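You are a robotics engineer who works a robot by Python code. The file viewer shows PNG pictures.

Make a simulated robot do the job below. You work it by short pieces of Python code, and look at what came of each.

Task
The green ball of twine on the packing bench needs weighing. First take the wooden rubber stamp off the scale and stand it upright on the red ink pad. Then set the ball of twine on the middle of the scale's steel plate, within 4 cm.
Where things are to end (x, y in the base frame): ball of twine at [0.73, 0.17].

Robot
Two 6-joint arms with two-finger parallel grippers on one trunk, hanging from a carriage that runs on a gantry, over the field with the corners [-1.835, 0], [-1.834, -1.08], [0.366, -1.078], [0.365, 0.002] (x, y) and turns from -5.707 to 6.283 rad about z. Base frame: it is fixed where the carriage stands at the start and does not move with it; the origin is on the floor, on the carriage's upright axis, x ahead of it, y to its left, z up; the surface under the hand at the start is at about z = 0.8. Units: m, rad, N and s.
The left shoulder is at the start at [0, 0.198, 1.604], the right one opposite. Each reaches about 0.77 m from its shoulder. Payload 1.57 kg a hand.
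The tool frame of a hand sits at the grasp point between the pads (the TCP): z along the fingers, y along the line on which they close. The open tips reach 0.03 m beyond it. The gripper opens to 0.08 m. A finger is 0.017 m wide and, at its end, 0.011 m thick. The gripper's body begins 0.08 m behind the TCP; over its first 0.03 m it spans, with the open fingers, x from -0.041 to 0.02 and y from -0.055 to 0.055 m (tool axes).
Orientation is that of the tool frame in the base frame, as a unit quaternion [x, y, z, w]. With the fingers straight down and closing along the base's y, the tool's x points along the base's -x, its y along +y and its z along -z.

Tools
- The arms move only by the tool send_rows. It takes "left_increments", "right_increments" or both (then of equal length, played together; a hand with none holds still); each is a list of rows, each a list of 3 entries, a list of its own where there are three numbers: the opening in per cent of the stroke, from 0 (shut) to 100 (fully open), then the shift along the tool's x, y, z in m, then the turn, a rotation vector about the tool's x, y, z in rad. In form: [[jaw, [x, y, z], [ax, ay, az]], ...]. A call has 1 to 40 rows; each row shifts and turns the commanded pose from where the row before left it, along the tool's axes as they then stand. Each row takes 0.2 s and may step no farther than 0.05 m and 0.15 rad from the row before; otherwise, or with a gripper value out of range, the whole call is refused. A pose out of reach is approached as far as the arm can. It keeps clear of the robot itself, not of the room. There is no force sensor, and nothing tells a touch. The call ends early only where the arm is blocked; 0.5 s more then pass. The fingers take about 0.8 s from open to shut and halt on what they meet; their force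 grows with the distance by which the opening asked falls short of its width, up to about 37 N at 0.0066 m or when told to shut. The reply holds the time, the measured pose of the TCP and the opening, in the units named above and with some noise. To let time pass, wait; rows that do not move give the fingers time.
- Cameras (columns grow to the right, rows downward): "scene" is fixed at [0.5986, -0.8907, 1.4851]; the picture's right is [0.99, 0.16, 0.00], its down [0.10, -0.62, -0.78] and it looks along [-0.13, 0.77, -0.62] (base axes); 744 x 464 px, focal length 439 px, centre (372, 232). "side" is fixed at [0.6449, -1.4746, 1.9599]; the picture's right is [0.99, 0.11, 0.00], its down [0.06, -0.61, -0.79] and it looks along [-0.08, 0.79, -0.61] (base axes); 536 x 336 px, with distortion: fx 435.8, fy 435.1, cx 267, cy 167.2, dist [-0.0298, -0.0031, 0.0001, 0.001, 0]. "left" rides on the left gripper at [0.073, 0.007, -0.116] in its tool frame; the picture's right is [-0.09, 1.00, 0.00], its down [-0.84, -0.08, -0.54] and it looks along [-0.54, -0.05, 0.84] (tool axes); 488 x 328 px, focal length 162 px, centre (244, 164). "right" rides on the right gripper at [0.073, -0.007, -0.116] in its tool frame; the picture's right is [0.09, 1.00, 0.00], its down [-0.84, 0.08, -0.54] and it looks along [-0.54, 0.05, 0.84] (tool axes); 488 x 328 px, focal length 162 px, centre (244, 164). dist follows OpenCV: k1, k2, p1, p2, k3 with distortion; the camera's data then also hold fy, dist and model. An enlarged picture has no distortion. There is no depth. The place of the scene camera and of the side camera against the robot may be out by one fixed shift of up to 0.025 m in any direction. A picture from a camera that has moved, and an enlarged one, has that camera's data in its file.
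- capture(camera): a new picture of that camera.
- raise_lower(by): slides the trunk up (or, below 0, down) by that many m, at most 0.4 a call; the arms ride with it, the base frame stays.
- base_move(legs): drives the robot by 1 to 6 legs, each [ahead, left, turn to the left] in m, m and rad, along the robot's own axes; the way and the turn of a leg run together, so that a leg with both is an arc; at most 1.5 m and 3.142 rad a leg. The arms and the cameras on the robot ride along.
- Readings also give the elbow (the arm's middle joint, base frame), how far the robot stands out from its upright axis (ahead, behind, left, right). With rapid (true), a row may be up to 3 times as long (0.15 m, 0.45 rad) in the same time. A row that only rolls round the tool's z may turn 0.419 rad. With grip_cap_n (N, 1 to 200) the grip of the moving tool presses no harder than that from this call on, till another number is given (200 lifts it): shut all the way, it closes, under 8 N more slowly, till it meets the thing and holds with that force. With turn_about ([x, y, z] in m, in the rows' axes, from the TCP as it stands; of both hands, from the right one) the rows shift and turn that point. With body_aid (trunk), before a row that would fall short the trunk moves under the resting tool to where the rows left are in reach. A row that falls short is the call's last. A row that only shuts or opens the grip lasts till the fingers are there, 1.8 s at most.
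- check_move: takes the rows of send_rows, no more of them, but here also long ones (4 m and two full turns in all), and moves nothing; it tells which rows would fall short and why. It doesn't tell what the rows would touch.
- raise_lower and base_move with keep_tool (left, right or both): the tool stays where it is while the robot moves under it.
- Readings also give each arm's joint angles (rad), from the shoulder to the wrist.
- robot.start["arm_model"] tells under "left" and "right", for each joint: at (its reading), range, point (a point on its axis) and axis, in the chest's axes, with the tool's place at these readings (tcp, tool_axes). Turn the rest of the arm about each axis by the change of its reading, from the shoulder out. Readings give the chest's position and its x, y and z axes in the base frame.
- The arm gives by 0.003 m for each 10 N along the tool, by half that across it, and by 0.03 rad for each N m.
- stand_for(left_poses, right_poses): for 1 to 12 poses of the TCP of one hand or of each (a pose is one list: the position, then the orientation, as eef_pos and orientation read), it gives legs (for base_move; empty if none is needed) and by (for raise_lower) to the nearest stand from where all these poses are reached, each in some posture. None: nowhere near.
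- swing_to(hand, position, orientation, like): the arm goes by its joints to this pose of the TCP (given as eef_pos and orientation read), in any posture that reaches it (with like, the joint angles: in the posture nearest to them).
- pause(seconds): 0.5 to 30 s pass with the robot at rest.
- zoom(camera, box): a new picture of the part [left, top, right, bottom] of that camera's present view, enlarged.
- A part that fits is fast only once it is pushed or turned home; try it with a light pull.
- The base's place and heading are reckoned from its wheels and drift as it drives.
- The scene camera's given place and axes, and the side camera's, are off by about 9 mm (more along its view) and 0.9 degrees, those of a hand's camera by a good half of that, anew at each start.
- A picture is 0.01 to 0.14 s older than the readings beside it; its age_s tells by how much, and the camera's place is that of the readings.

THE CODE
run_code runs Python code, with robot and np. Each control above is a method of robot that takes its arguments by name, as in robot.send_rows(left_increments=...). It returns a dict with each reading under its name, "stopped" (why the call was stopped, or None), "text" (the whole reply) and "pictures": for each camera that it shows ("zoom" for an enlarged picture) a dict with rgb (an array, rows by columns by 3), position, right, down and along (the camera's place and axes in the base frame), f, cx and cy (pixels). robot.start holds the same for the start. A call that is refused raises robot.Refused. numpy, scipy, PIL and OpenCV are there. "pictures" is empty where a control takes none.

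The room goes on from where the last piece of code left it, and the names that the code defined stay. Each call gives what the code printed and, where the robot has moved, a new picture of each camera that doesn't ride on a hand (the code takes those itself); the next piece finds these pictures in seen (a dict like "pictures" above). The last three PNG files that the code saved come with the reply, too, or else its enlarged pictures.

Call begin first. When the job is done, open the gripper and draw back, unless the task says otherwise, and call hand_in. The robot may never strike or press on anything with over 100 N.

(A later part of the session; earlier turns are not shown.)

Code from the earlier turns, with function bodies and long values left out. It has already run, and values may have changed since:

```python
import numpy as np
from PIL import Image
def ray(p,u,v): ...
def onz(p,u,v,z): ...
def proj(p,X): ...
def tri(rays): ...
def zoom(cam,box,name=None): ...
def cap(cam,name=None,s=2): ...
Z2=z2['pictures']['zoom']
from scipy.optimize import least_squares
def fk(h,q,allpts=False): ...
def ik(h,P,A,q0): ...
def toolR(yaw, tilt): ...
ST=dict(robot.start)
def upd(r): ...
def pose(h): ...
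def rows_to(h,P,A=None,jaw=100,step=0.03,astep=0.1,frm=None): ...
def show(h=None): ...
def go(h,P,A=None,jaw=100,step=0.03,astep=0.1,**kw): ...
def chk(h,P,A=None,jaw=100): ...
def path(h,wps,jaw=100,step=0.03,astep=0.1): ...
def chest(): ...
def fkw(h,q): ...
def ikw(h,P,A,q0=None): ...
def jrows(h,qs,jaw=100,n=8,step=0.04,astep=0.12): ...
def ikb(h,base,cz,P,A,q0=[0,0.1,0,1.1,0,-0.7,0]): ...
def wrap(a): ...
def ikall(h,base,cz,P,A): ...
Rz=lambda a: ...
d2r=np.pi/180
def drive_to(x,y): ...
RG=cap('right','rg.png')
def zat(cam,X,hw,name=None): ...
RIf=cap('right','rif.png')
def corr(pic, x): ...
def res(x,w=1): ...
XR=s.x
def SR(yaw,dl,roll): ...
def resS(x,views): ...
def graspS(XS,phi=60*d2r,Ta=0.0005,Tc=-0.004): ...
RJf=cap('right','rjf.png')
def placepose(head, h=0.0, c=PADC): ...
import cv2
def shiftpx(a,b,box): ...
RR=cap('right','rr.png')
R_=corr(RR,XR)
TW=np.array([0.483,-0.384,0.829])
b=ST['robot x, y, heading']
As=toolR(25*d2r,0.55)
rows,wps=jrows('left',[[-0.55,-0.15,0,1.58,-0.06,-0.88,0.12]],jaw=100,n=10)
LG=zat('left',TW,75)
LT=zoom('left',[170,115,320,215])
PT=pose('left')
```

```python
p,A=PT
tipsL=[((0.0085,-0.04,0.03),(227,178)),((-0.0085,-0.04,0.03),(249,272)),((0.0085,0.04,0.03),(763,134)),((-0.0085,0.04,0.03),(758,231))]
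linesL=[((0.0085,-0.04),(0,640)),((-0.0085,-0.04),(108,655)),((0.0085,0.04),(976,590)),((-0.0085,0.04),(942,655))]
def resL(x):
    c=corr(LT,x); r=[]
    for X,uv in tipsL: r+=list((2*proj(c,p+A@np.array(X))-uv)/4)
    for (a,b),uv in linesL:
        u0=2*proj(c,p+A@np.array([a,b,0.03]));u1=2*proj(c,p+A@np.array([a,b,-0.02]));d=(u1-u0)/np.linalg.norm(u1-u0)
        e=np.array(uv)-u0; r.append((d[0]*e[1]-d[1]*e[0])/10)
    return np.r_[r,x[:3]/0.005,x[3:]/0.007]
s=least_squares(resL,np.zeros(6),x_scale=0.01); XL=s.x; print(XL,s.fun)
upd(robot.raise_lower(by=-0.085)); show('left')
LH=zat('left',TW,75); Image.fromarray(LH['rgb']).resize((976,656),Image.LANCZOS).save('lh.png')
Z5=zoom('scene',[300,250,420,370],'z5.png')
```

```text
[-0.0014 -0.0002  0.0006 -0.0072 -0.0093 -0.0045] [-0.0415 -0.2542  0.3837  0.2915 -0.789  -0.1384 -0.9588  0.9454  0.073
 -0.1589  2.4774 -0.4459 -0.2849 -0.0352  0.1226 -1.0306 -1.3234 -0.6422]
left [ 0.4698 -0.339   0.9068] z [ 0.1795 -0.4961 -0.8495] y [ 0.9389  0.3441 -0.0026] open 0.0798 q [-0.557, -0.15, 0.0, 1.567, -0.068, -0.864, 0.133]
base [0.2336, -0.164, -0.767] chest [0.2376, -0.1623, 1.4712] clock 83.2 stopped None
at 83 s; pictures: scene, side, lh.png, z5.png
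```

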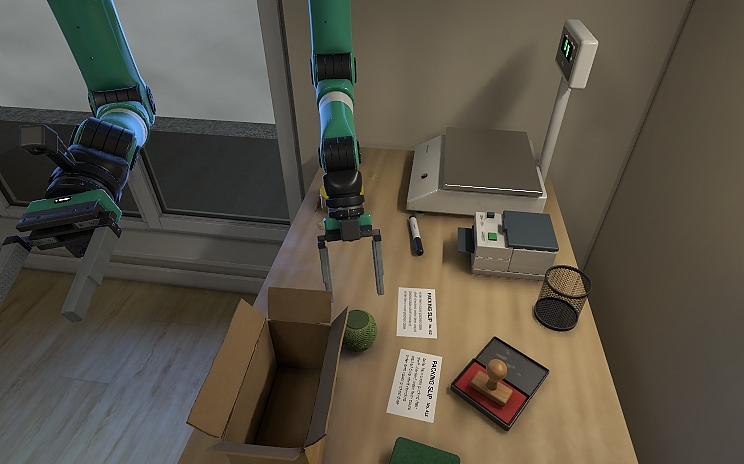

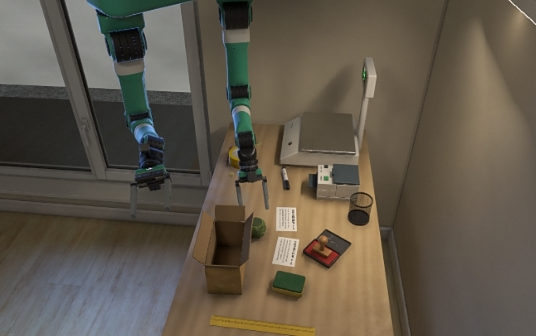

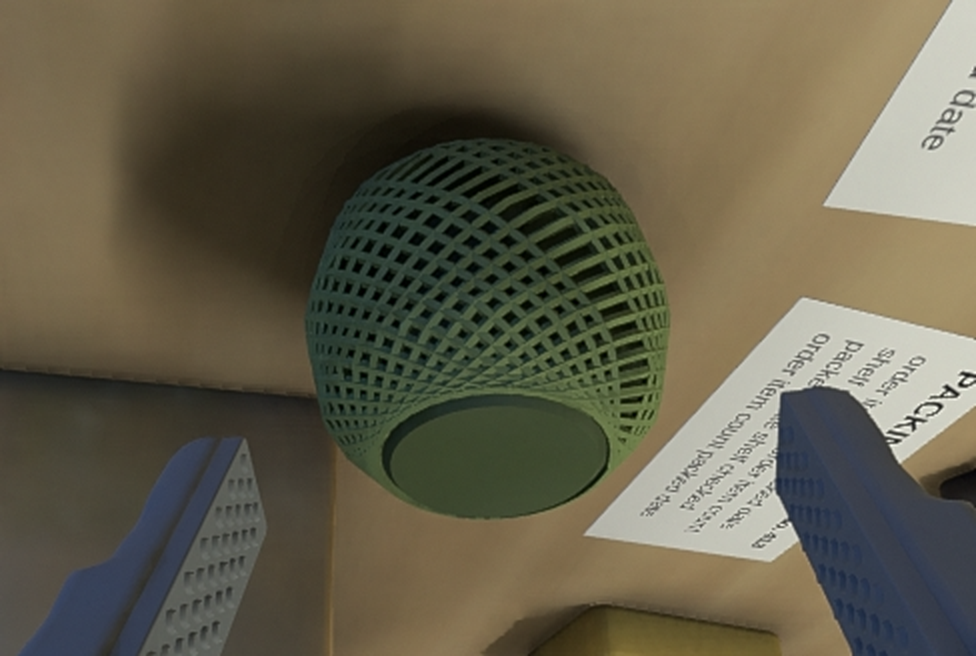

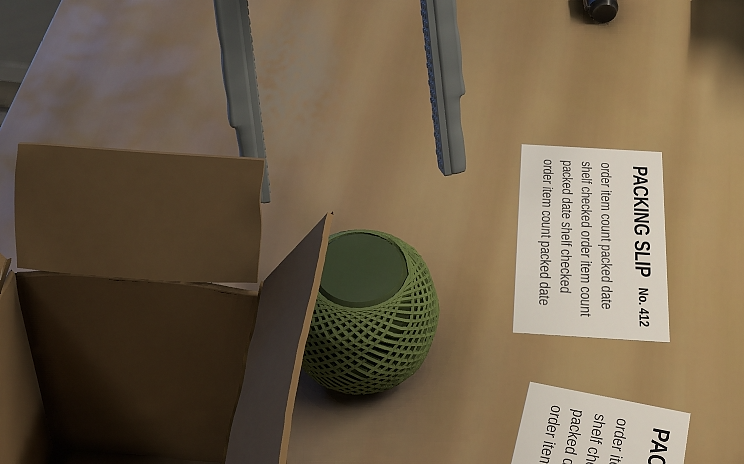

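```python
G_,H2=corr(LG,XL),corr(LH,XL)
top,e=tri([ray(G_,500/2,421/2),ray(H2,497/2,463/2)]); print('top',top,e)
print('paper',tri([ray(G_,783/2,233/2),ray(H2,823/2,205/2)]),tri([ray(G_,585/2,614/2),ray(H2,583/2,535/2)]),tri([ray(G_,771/2,336/2),ray(H2,803/2,297/2)]))
sil=[(G_,[(338,310),(649,310),(490,141),(380,196),(600,192),(355,410),(640,385)]),(H2,[(305,325),(670,320),(490,138),(360,190),(620,192),(325,420),(655,420)])]
def resB(x):
    r=[]
    for c,pts in sil:
        for u,v in pts:
            o,d=ray(c,u/2,v/2); r.append(np.linalg.norm(np.cross(x[:3]-o,d))-x[3])
    return np.array(r)*1000
s=least_squares(resB,[0.483,-0.384,0.829,0.034],x_scale=0.01); print(s.x,s.fun); TWs=s.x
p,A=pose('left'); print('in tool',A.T@(TWs[:3]-p),A.T@(top-p))
```

```text
top [ 0.4803 -0.3845  0.8628] [0.00020920106894406685, 0.00020920106894389408]
paper (array([ 0.5509, -0.3664,  0.7997]), [0.00034112555069334196, 0.00034112555069334407]) (array([ 0.5486, -0.5163,  0.8035]), [0.0004385049071747996, 0.00043850490717473305]) (array([ 0.5618, -0.3937,  0.8003]), [0.00037068987799465154, 0.00037068987799468764])
[ 0.4802 -0.3863  0.8319  0.037 ] [-0.7789 -0.1145  0.4341 -0.2046  0.0764  0.4694  0.1129 -0.2445 -0.9234
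  0.0508  0.2464  0.2268  0.2408  0.4083]
in tool [-0.0012 -0.0064  0.0889] [-0.0162 -0.0057  0.0618]
at 83 s; pictures: none, as the robot has not moved
```

```python
p,At=pose('left')
TW=np.array([0.4803,-0.3855,0.8315])
P=TW-0.052*At[:,2]
go('left',P,At,step=0.012); show('left')
LI=zoom('left',[170,95,320,195]); Image.fromarray(LI['rgb']).resize((976,656),Image.LANCZOS).save('li.png')
Z5=zoom('scene',[300,270,420,360],'z5.png')
```

```text
left [ 0.47   -0.3596  0.8767] z [ 0.1808 -0.4942 -0.8503] y [ 0.9384  0.3456 -0.0013] open 0.0798 q [-0.576, -0.042, 0.0, 1.314, -0.094, -0.723, 0.176]
base [0.2336, -0.164, -0.767] chest [0.2376, -0.1622, 1.4713] clock 84.5 stopped None
at 84 s; pictures: scene, side, li.png, z5.png
```

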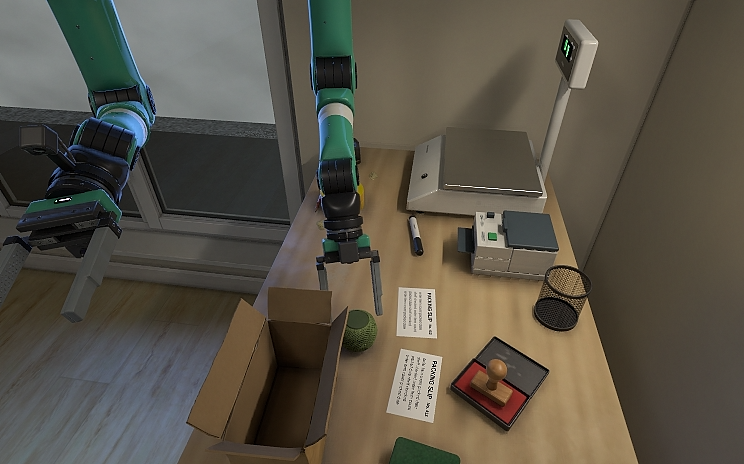

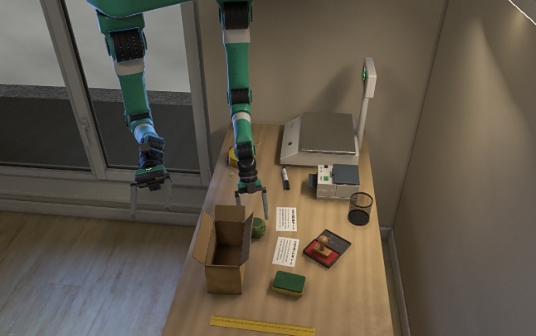

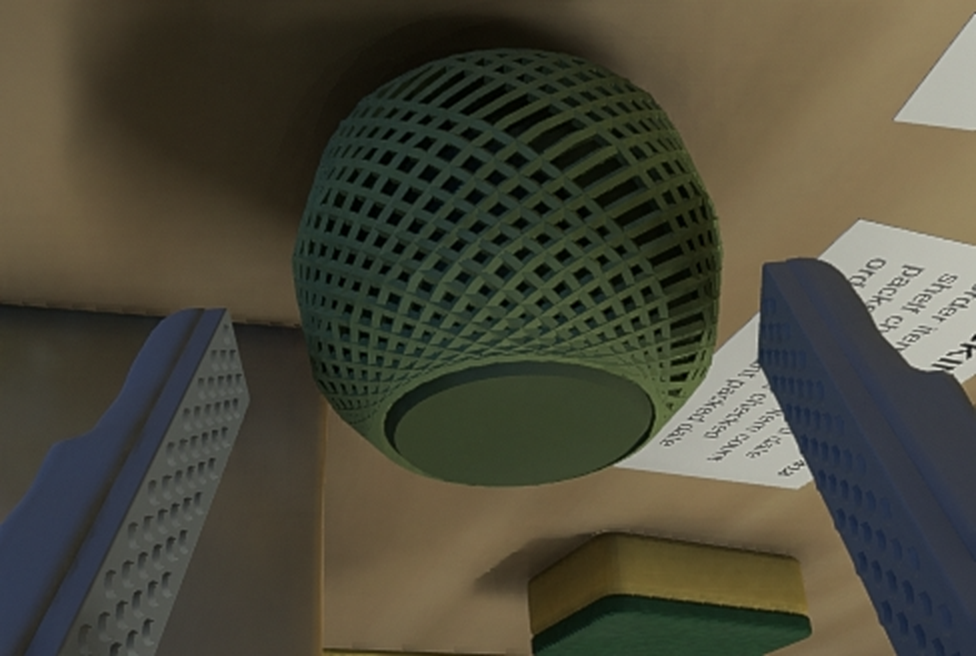

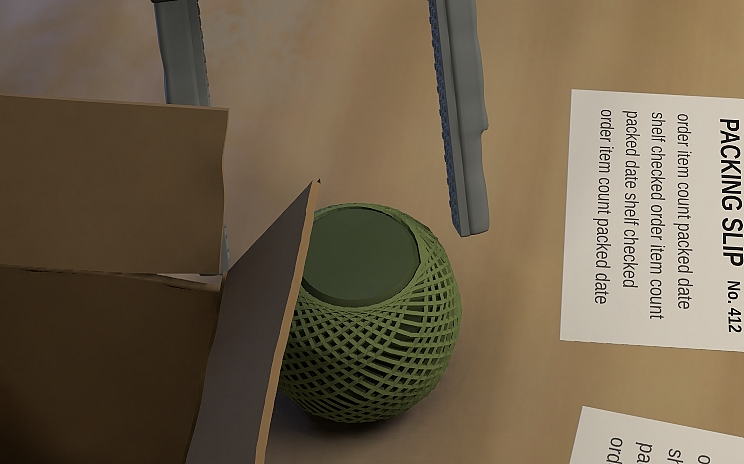

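```python
I2=corr(LI,XL)
sil.append((I2,[(293,265),(722,250),(510,48),(350,108),(655,104),(316,380),(712,355)]))
s=least_squares(resB,TWs,x_scale=0.01); print(s.x,s.fun); TWs=s.x
top,e=tri([ray(G_,500/2,421/2),ray(H2,497/2,463/2),ray(I2,520/2,425/2)]); print('top',top,e)
p,A=pose('left'); off=A.T@(TWs[:3]-p); print('in tool',off,A.T@(top-p))
rows=[[100,[float(off[0]),float(off[1]),0],[0,0,0]]]+[[100,[0,0,float((off[2]-0.008)/6)],[0,0,0]]]*6
r=upd(robot.send_rows(left_increments=rows)); show('left')
LJ=zoom('left',[160,100,330,215]); Image.fromarray(LJ['rgb']).resize((976,656),Image.LANCZOS).save('li.png')
Z5=zoom('scene',[300,270,420,360],'z5.png')
```

```text
[ 0.4812 -0.3894  0.828   0.0378] [-0.7061 -0.2492  0.5539 -0.0627  0.0794  0.4656 -0.0797 -0.1182 -0.9469
 -0.8492 -0.3399 -0.4243  0.8867  0.9637 -0.971  -0.4425  0.6155  1.225
  0.6981 -0.4853  0.1869]
top [ 0.482  -0.3896  0.8575] [0.00039522639226297973, 0.001776035453624924, 0.001402642676655215]
in tool [-0.0015  0.0002  0.0581] [-0.0174  0.0009  0.0333]
left [ 0.4803 -0.3844  0.8346] z [ 0.1795 -0.4961 -0.8495] y [ 0.9389  0.3441 -0.0026] open 0.0798 q [-0.559, 0.159, 0.0, 0.852, -0.12, -0.461, 0.199]
base [0.2336, -0.164, -0.767] chest [0.2376, -0.1622, 1.4713] clock 86.3 stopped None
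at 86 s; pictures: scene, side, li.png, z5.png
```

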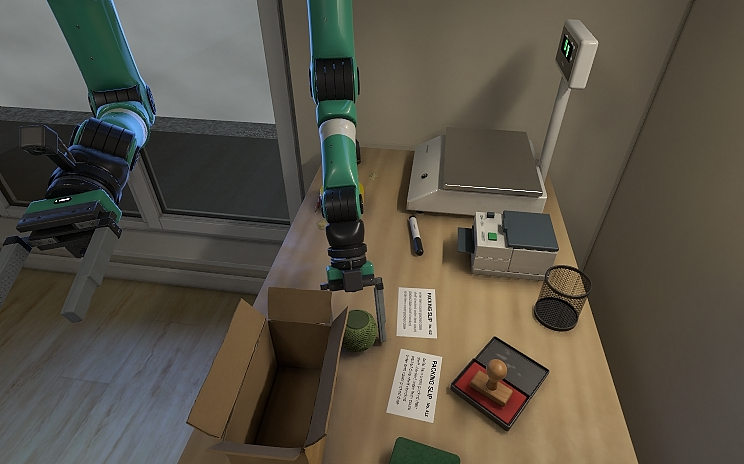

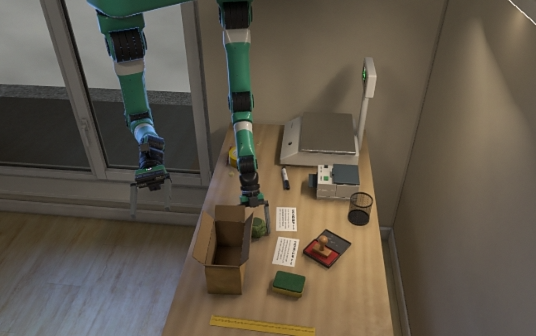

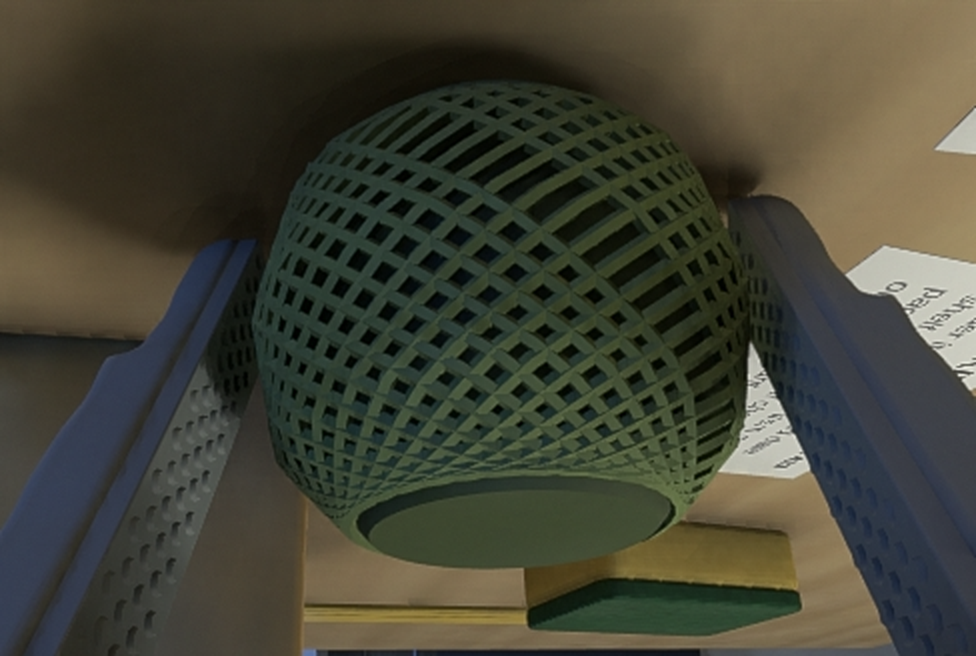

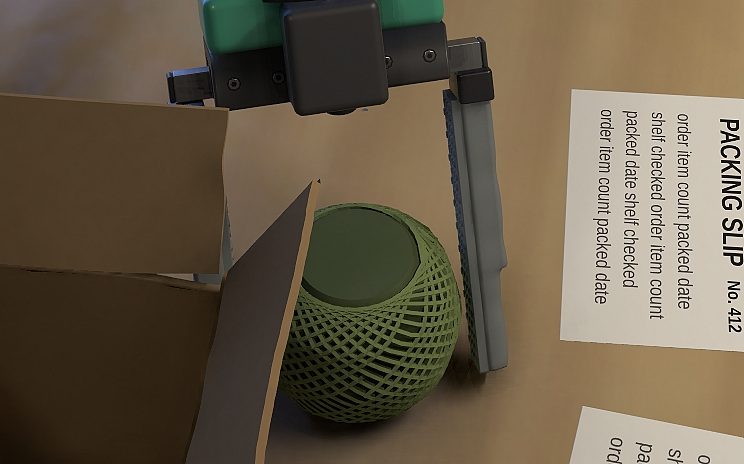

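```python
J2=corr(LJ,XL)
sil.append((J2,[(252,325),(750,285),(490,80),(312,160),(672,138),(275,458),(738,440)]))
s=least_squares(resB,TWs,x_scale=0.01); print(s.x,s.fun); 
p,A=pose('left'); print('in tool',A.T@(s.x[:3]-p))
T4=[ray(G_,500/2,421/2),ray(H2,497/2,463/2),ray(I2,520/2,425/2),ray(J2,516/2,519/2)]
top,e=tri(T4); print('top',top,e)
top,e=tri(T4[2:]); print('top',top,e)
# with the side-on scene view, offset by the +y fingertip
pf=proj(Z5,p+A@np.array([-0.0085,0.04,0.03])); offs=np.array([481,373])-pf; print(pf,offs)
top,e=tri([T4[3],ray(Z5,*(np.array([357,254])-offs))]); print('top scene',top,e)
print('ball centre by top',A.T@(top-[0,0,0.031]-p))
```

```text
[ 0.4811 -0.3887  0.8286  0.0377] [-0.6762 -0.5557  0.2101 -0.2302 -0.3184  0.6094 -0.2784 -0.0882 -1.2681
 -1.0252 -0.3872 -0.7152  0.9091  0.6724 -0.9353 -0.8114  0.4664  1.2045
  0.4131 -0.4901 -0.1903 -0.7982  0.4999  0.4112  0.5086  1.3661  0.3294
  1.1679]
in tool [-0.0005 -0.0007  0.0074]
top [ 0.4823 -0.39    0.8571] [0.000494881324188931, 0.0019131955161961168, 0.0012369205488383318, 0.000633892408615491]
top [ 0.4809 -0.3847  0.8585] [0.00026098271275001964, 0.0002609827127500501]
[456.9712 392.7429] [ 24.0288 -19.7429]
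top scene [ 0.4802 -0.3828  0.859 ] [0.0003750240966241044, 0.0003750240966240477]
ball centre by top [0.0048 0.0005 0.0048]
at 86 s; pictures: none, as the robot has not moved
```

```python
upd(robot.send_rows(left_increments=[[100,[0.002,0,-0.002],[0,0,0]]]))
upd(robot.send_rows(left_increments=[[0,[0,0,0],[0,0,0]]],grip_cap_n=30))
upd(robot.pause(seconds=0.5)); show('left')
GT=pose('left')
LK=zoom('left',[160,100,330,215]); Image.fromarray(LK['rgb']).resize((976,656),Image.LANCZOS).save('lk.png')
p,A=pose('left')
go('left',p+[-0.005,0.015,0.03],A,jaw=0,step=0.008); 
upd(robot.pause(seconds=2)); show('left')
LL=zoom('left',[160,100,330,215]); Image.fromarray(LL['rgb']).resize((976,656),Image.LANCZOS).save('ll.png')
print(shiftpx(LK,LL,(170,70,330,230)))
Z5=zoom('scene',[300,270,420,360],'z5.png')
```

```text
left [ 0.4792 -0.3826  0.8337] z [ 0.1808 -0.4942 -0.8503] y [ 0.9384  0.3456 -0.0013] open 0.0682 q [-0.562, 0.15, 0.0, 0.867, -0.124, -0.466, 0.204]
base [0.2336, -0.164, -0.767] chest [0.2376, -0.1623, 1.4713] clock 88.4 stopped None
left [ 0.4738 -0.3673  0.8633] z [ 0.1791 -0.4955 -0.8499] y [ 0.9391  0.3437 -0.0025] open 0.0682 q [-0.565, 0.009, 0.0, 1.203, -0.093, -0.66, 0.169]
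base [0.2336, -0.164, -0.767] chest [0.2376, -0.1622, 1.4713] clock 92.0 stopped None
[-0.0041 -0.0018]
at 92 s; pictures: scene, side, lk.png, ll.png, z5.png
```

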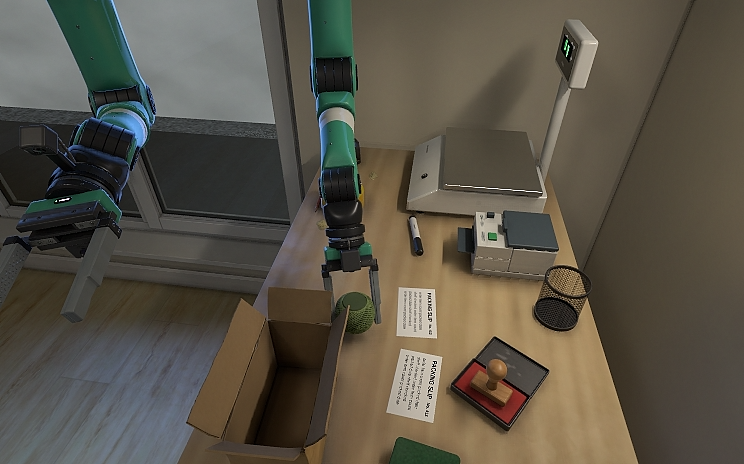

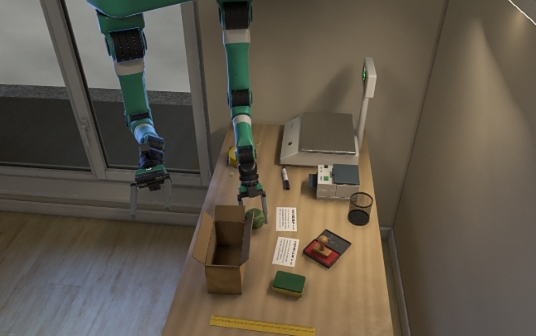

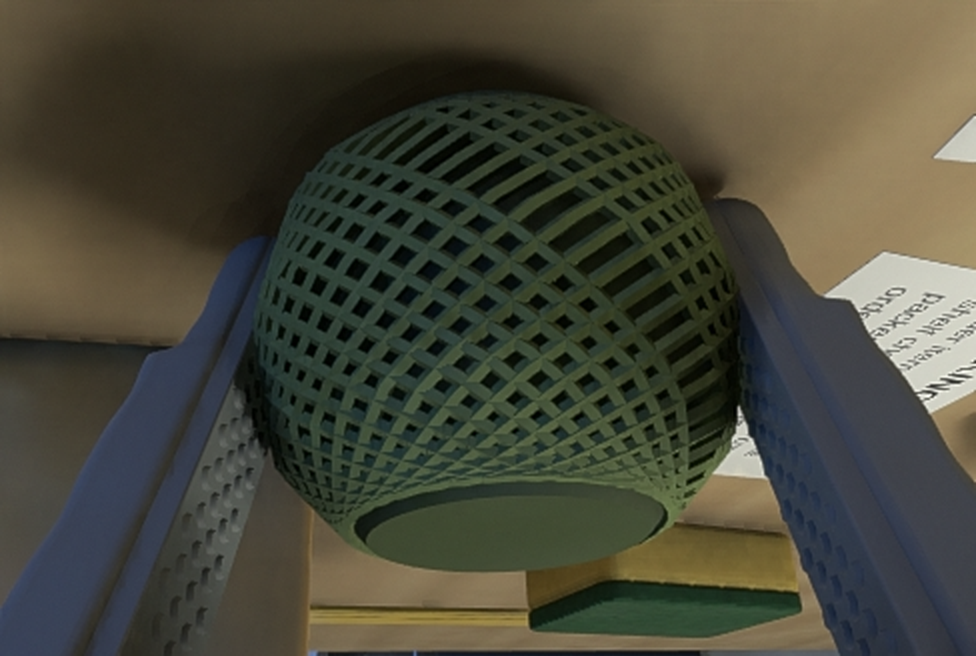

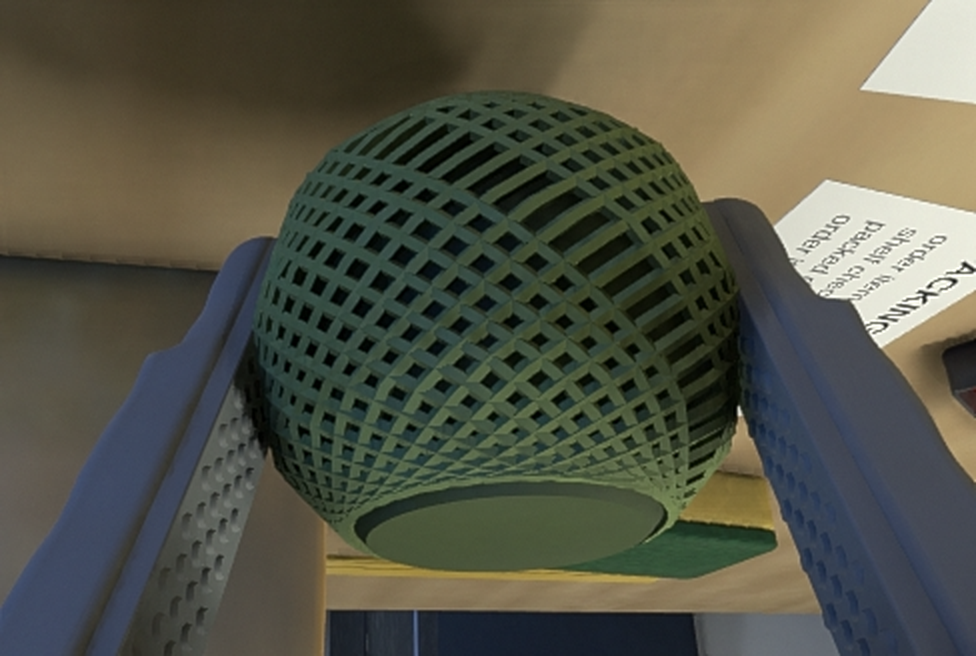

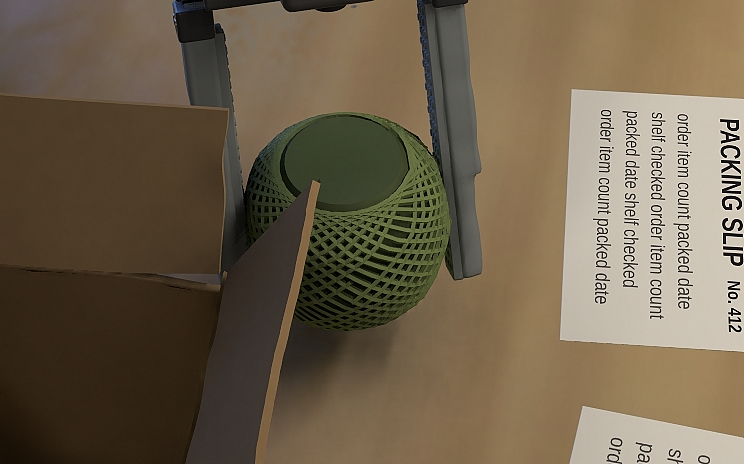

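```python
def gripchk():
    c=zoom('left',[160,100,330,215]); print('open',ST['left_opening'],'creep',shiftpx(LK,c,(170,70,330,230)),pose('left')[0]); return ST['left_opening']>0.06
SH=np.array([0.2376,-0.1622])+0.1996*np.array([np.sin(0.767),np.cos(0.767)]); print(SH)
def polar(r,hd,z): return np.array([SH[0]+r*np.cos(hd*d2r),SH[1]+r*np.sin(hd*d2r),z])
A0=pose('left')[1]; hd0=np.degrees(np.arctan2(A0[1,2],A0[0,2]))
def Ah(hd): return Rz((hd-hd0)*d2r)@A0
P=polar(0.28,-70,0.862); print(P,ikw('left',P,Ah(-70)))
go('left',P,Ah(-70),jaw=0,step=0.012); ok=gripchk()
if ok:
    upd(robot.raise_lower(by=0.125)); ok=gripchk()
z=pose('left')[0][2]
for hs in ([-60,-50,-40,-30],[-20,-10,0,10,20,28]):
    if not ok: break
    rows=path('left',[(polar(0.275,h,z),Ah(h)) for h in hs],jaw=0,step=0.017,astep=0.06)
    t=robot.check_move(left_increments=rows)['text']; print(len(rows),t)
    if 'every row' not in t: break
    upd(robot.send_rows(left_increments=rows)); ok=gripchk()
show('left')
LM=cap('left','lm.png')
Z6=zoom('scene',[400,80,580,230],'z6.png')
```

```text
[ 0.3761 -0.0185]
[ 0.4719 -0.2816  0.862 ] (array([-0.4553, -0.2584,  0.    ,  1.4568,  0.0009, -0.6433,  0.0031]), 3.3458076841700327e-13)
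open 0.0682 creep [-0.0117 -0.0055] [ 0.4721 -0.2822  0.8623]
open 0.0682 creep [ 0.0225 -0.0608] [ 0.472  -0.2823  0.9864]
12 every row is in reach
open 0.0682 creep [ 0.0708 -0.1206] [ 0.6164 -0.1576  0.9873]
18 every row is in reach
open 0.0682 creep [-0.1751  0.1118] [0.6188 0.1123 0.9866]
left [0.6188 0.1123 0.9866] z [ 0.4699  0.2449 -0.8481] y [-0.4708  0.8822 -0.0061] open 0.0682 q [1.265, -0.281, 0.0, 1.482, 0.017, -0.642, -0.019]
base [0.2336, -0.164, -0.767] chest [0.2365, -0.1625, 1.5947] clock 103.1 stopped None
at 103 s; pictures: scene, side, lm.png, z6.png
```

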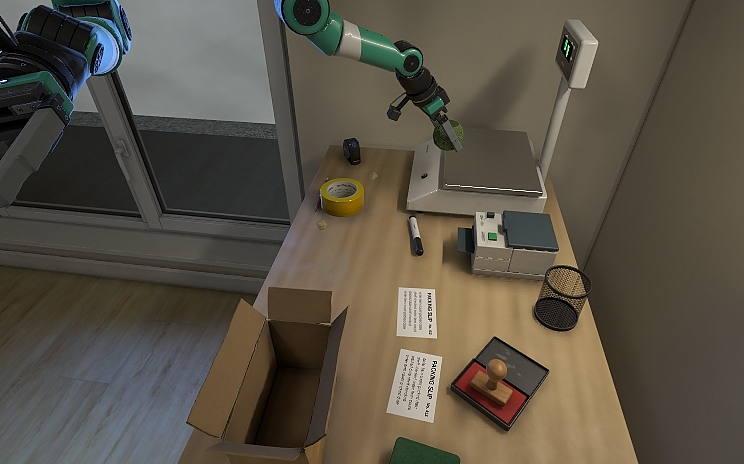

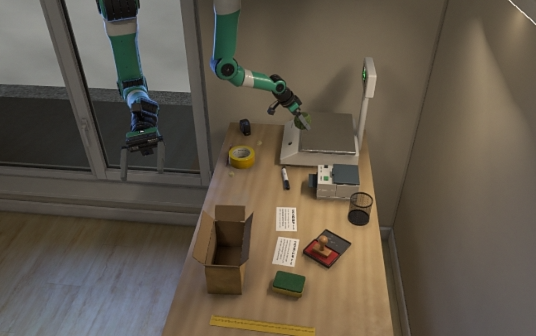

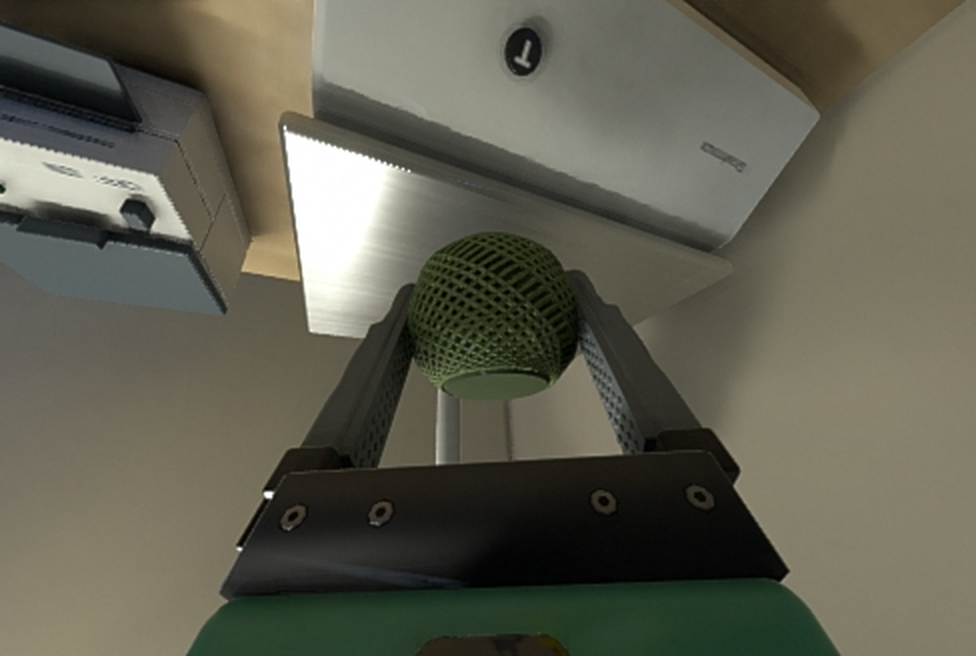

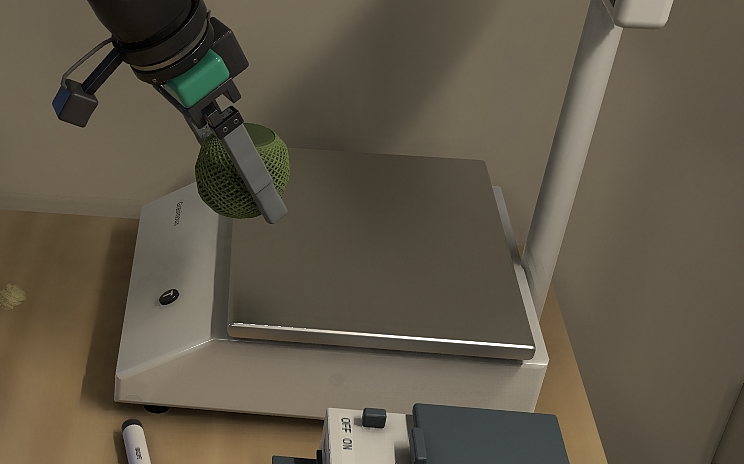

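```python
M_=corr(LM,XL)
cs=[onz(M_,u/2,v/2,0.898) for u,v in [(281,117),(734,265),(309,332)]]; print(cs,(cs[1]+cs[2])/2)
bt=GT[1].T@(np.array([0.4805,-0.3865,0.829])-GT[0]); print('ball in tool',bt)
A=Ah(28); P=np.array([0.73,0.17,0])-A@bt; P[2]=0.985; print(P,ikw('left',P,A))
P2=P.copy(); P2[2]=0.95; print(ikw('left',P2,A))
go('left',P,A,jaw=0,step=0.015); gripchk()
upd(robot.raise_lower(by=-0.035)); gripchk(); show('left')
LN=cap('left','ln.png')
Z6=zoom('scene',[400,80,580,230],'z6.png')
D1=zoom('scene',[545,15,610,95],'d0.png')
```

```text
[array([0.6229, 0.0135, 0.898 ]), array([0.6224, 0.3267, 0.898 ]), array([0.8676, 0.0104, 0.898 ])] [0.745  0.1686 0.898 ]
ball in tool [-0.001  -0.0001  0.0062]
[0.7263 0.1682 0.985 ] (array([ 1.2536,  0.1446,  0.    ,  1.0203, -0.0004, -0.6097,  0.0054]), 7.051335948877942e-08)
(array([ 1.2536,  0.2774,  0.    ,  0.6287, -0.0006, -0.351 ,  0.0056]), 1.330572696428288e-11)
open 0.0682 creep [-0.1504  0.1387] [0.7249 0.1683 0.9848]
open 0.0682 creep [-0.1105  0.173 ] [0.7249 0.1668 0.9505]
left [0.7249 0.1668 0.9505] z [ 0.4574  0.2478 -0.854 ] y [-0.4786  0.878  -0.0016] open 0.0682 q [1.253, 0.134, 0.0, 1.042, -0.007, -0.627, 0.014]
base [0.2336, -0.164, -0.767] chest [0.2381, -0.1619, 1.56] clock 106.5 stopped None
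at 107 s; pictures: scene, side, ln.png, z6.png, d0.png
```

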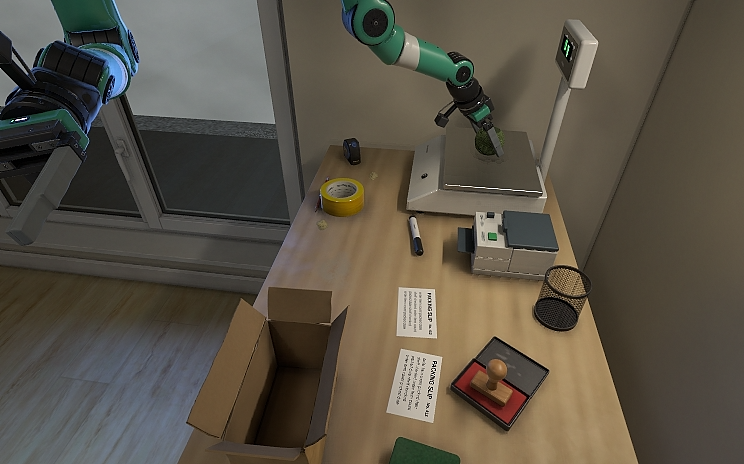

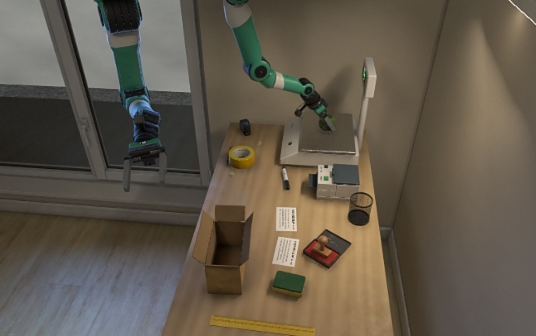

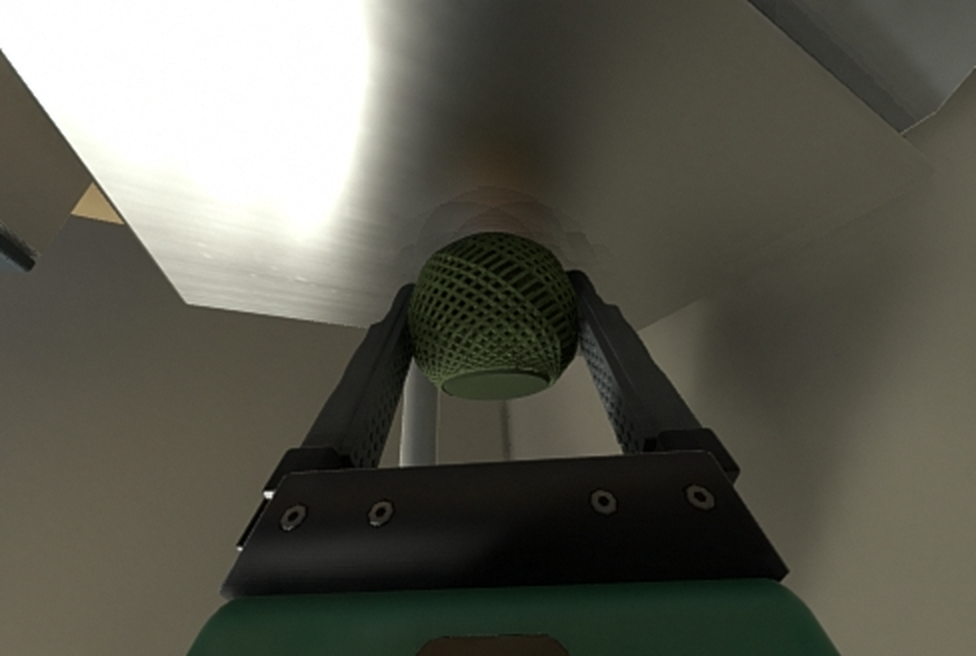

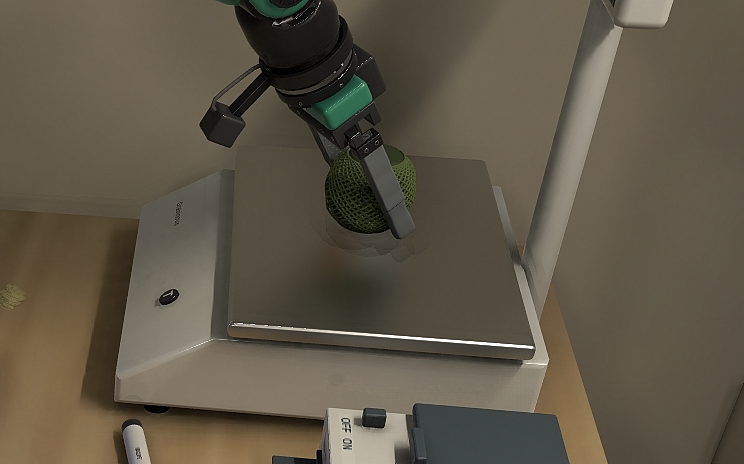

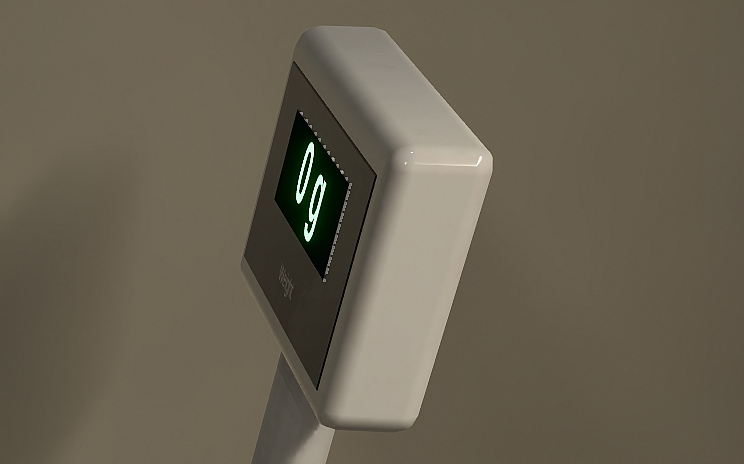

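```python
def disp():
    d=zoom('scene',[545,15,610,95])['rgb'][110:280,270:355]; return d
d0=disp(); m0=(d0[:,:,1]>170)
p,A=pose('left')
go('left',p+[0.001,0.001,-0.009],A,jaw=0,step=0.004)
ims=[d0]
for i in range(9):
    d=disp(); ims.append(d); ch=int(((d[:,:,1]>170)^m0).sum()); print(i,pose('left')[0],ch)
    if ch>250: break
    p,A=pose('left')
    upd(robot.send_rows(left_increments=[[0,(A.T@np.array([0,0,-0.0018])).tolist(),[0,0,0]]]))
Image.fromarray(np.hstack(ims)).save('dd.png')
gripchk()
Z6=zoom('scene',[440,95,540,185],'z6.png')
```

```text
0 [0.7256 0.1687 0.9424] 1
1 [0.7263 0.1676 0.9406] 0
2 [0.7256 0.1694 0.9372] 1314
open 0.0682 creep [-0.1349  0.208 ] [0.7256 0.1694 0.9372]
at 108 s; pictures: scene, side, dd.png, z6.png
```

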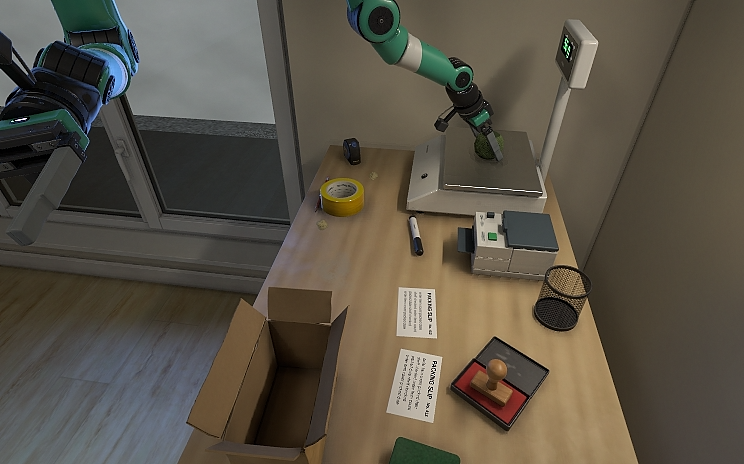

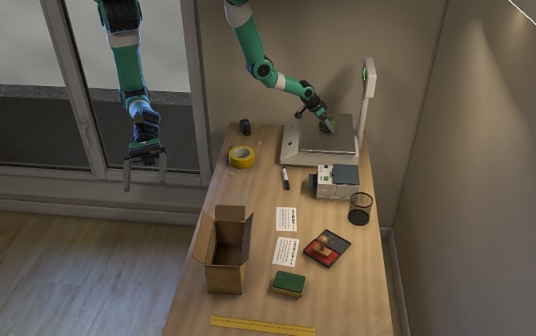

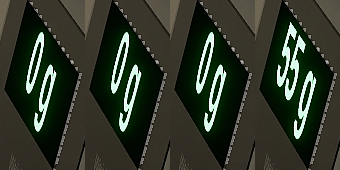

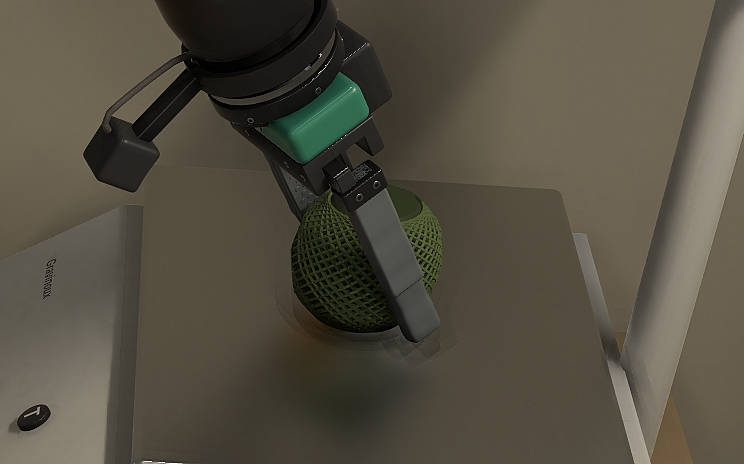

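```python
upd(robot.send_rows(left_increments=[[100,[0,0,0],[0,0,0]]])); upd(robot.pause(seconds=0.7)); show('left')
Image.fromarray(zoom('left',[160,100,330,215])['rgb']).save('lo.png')
if ST['left_opening']>0.078:
    rows=[[100,[0,0,-0.008],[0,0,0]]]*8
    print(robot.check_move(left_increments=rows)['text'])
    upd(robot.send_rows(left_increments=rows))
    upd(robot.raise_lower(by=0.06)); show('left')
LP=cap('left','lp.png')
Z7=zoom('scene',[400,10,620,230],'z7.png')
```

```text
left [0.726  0.1678 0.9378] z [ 0.4605  0.2507 -0.8515] y [-0.4793  0.8777 -0.0008] open 0.0799 q [1.255, 0.175, 0.0, 0.918, -0.003, -0.543, 0.01]
base [0.2336, -0.164, -0.767] chest [0.2381, -0.1619, 1.5601] clock 109.7 stopped None
every row is in reach
left [0.6977 0.1534 1.054 ] z [ 0.4605  0.2507 -0.8515] y [-0.4793  0.8777 -0.0008] open 0.0799 q [1.255, -0.049, 0.0, 1.47, -0.003, -0.871, 0.009]
base [0.2336, -0.164, -0.767] chest [0.2384, -0.1617, 1.6184] clock 113.1 stopped None
at 113 s; pictures: scene, side, lo.png, lp.png, z7.png
```

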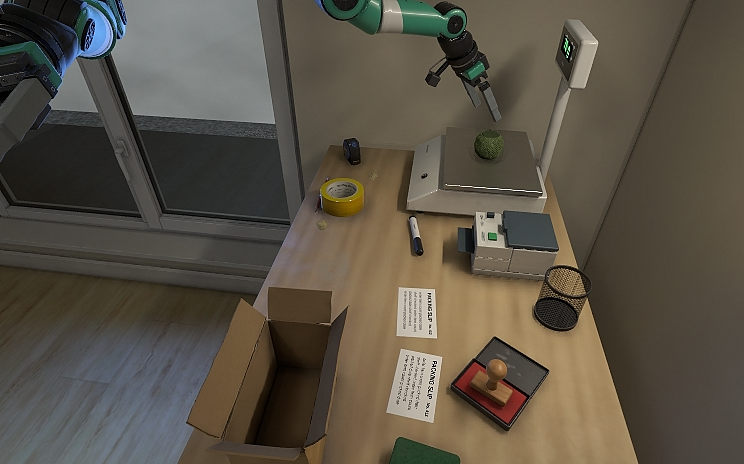

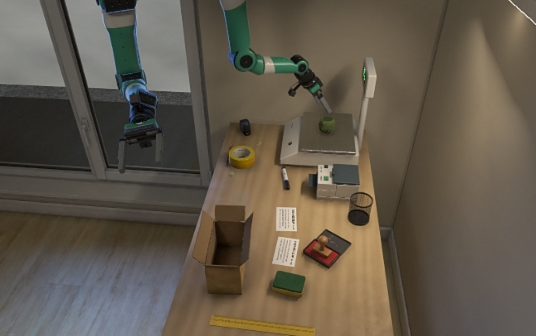

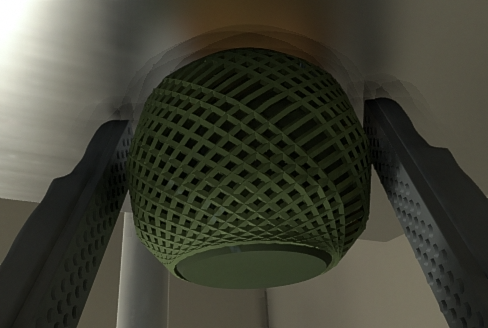

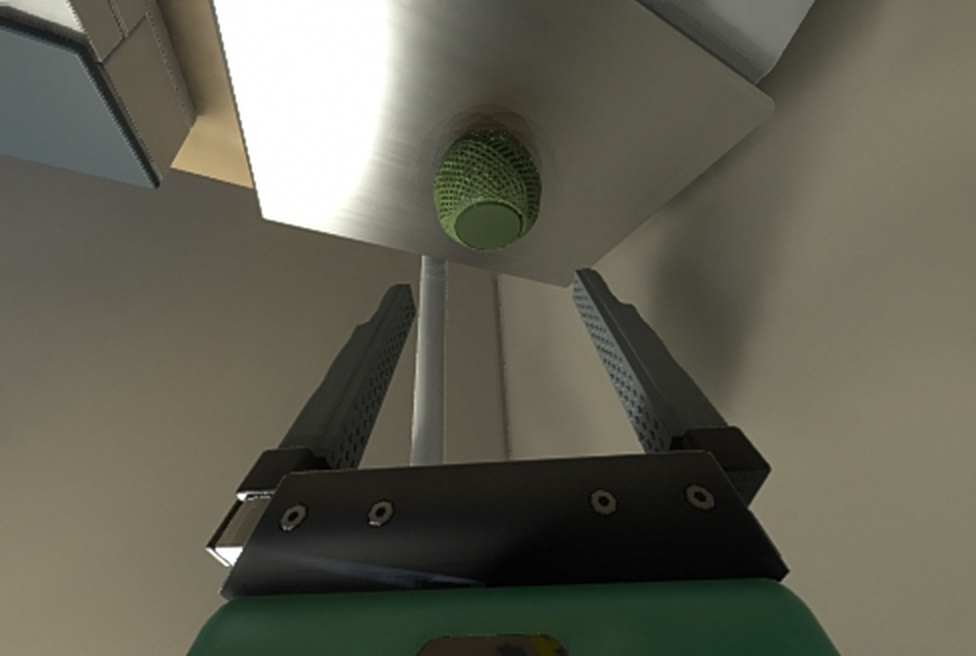

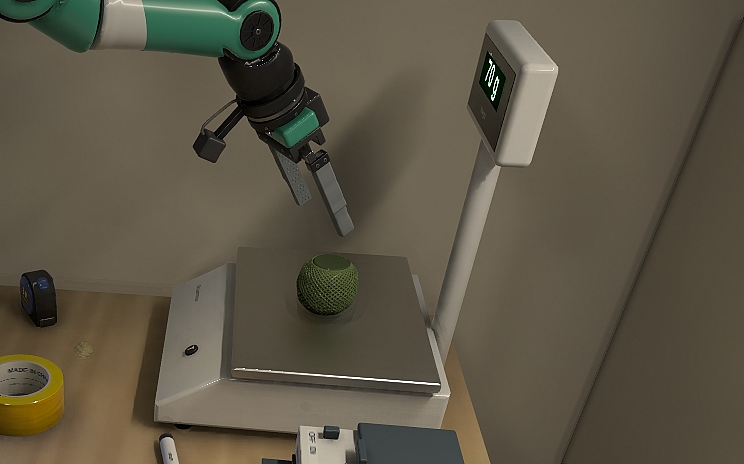

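```python
P_=corr(LP,XL)
print('ball top (hand cam)',onz(P_,487/2,226/2,0.962),'plate mid',(onz(P_,262/2,218/2,0.901)+onz(P_,778/2,104/2,0.901))/2)
rows,wps=jrows('left',[[0.8,-0.35,0,2.15,0,-0.65,0]],jaw=100,n=8)
print(robot.check_move(left_increments=rows)['text'])
upd(robot.send_rows(left_increments=rows))
drive_to(-0.05,-0.25)
upd(robot.pause(seconds=3)); show()
F1=zoom('scene',[400,100,580,230],'f1.png')
F2=zoom('scene',[440,320,570,440],'f2.png')
now=cap('scene')['rgb']; st=robot.start['pictures']['scene']['rgb']
df=np.clip(np.abs(cv2.GaussianBlur(now,(3,3),0).astype(int)-cv2.GaussianBlur(st,(3,3),0).astype(int))*3,0,255).astype(np.uint8)
D2=zoom('scene',[545,15,610,95])['rgb'][:,220:500]
Image.fromarray(np.hstack([df,D2])).save('f3.png')
```

```text
ball top (hand cam) [0.7334 0.1699 0.962 ] plate mid [0.7387 0.1717 0.901 ]
every row is in reach
left [ 0.4608 -0.0948  1.2512] z [ 0.9125  0.0292 -0.408 ] y [-0.0316  0.9995  0.001 ] open 0.0799 q [0.789, -0.354, 0.0, 2.155, -0.01, -0.648, 0.01]
right [-0.0445 -0.7475  1.322 ] z [ 0.258  -0.9533 -0.1573] y [-0.9603 -0.2351 -0.1502] open 0.08 q [0.278, -0.353, 0.0, 2.218, -0.539, -0.522, -2.468]
base [-0.0464, -0.2493, -0.761] chest [-0.045, -0.2489, 1.6181] clock 120.4 stopped None
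at 120 s; pictures: scene, side, f1.png, f2.png, f3.png
```

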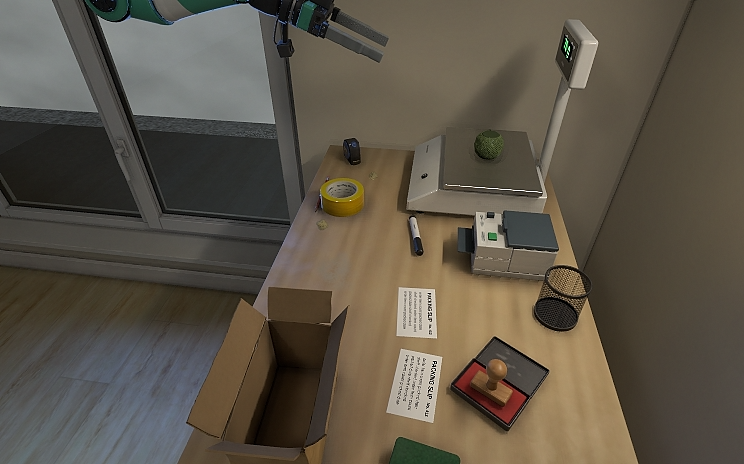

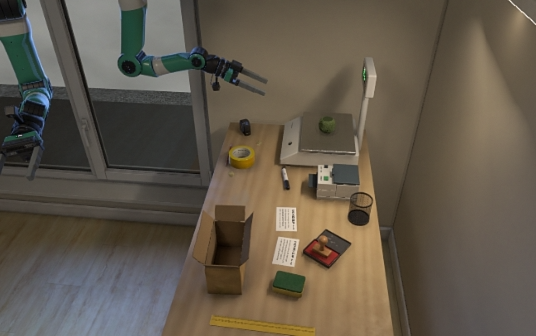

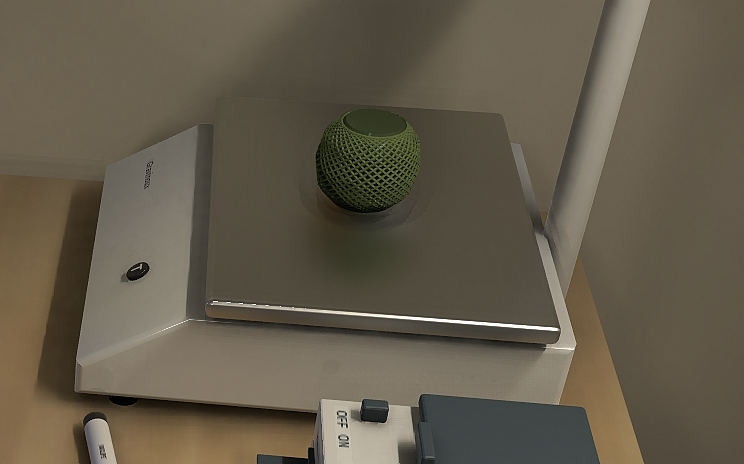

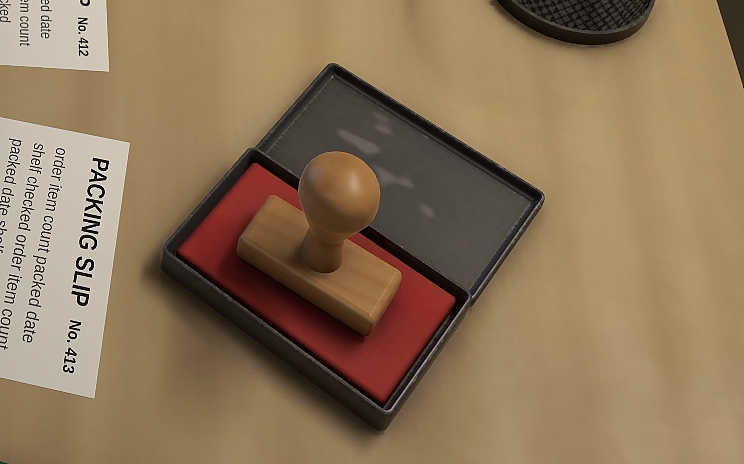

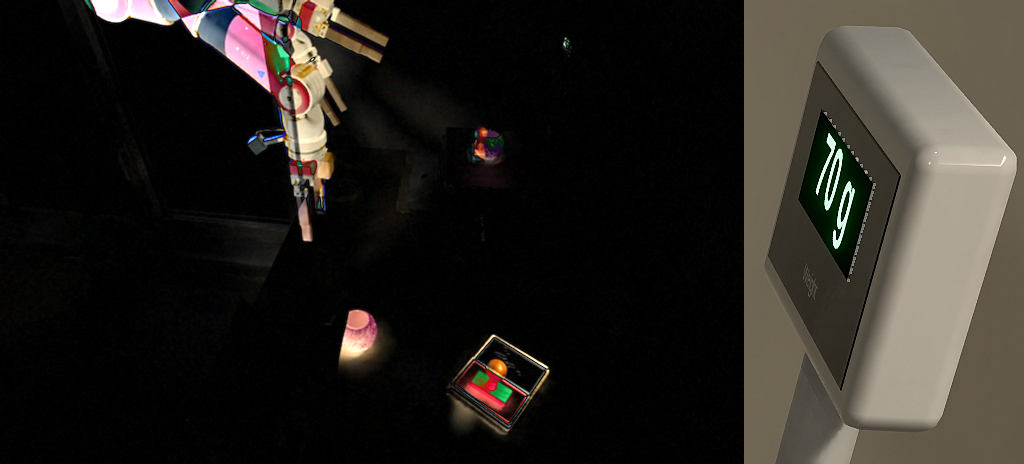

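```python
for a,b in [((683,238),(546,196)),((531,149),(331,63)),((416,282),(162,246))]:
    print(onz(F2,*b,0.81)-onz(Z2,*a,0.81))
c=np.mean([onz(F1,u,v,0.905) for u,v in [(207,303),(559,328),(503,113),(218,97)]],axis=0)
print('ball - plate middle',onz(F1,374,122,0.905+0.061)-c)
```

```text
[ 0.0008 -0.0071  0.    ]
[ 0.0019 -0.0038  0.    ]
[-0.0007 -0.0007 -0.    ]
ball - plate middle [-0.0061  0.004   0.061 ]
at 120 s; pictures: none, as the robot has not moved
```

Request:
hand_in()

```text
Handed in.
```

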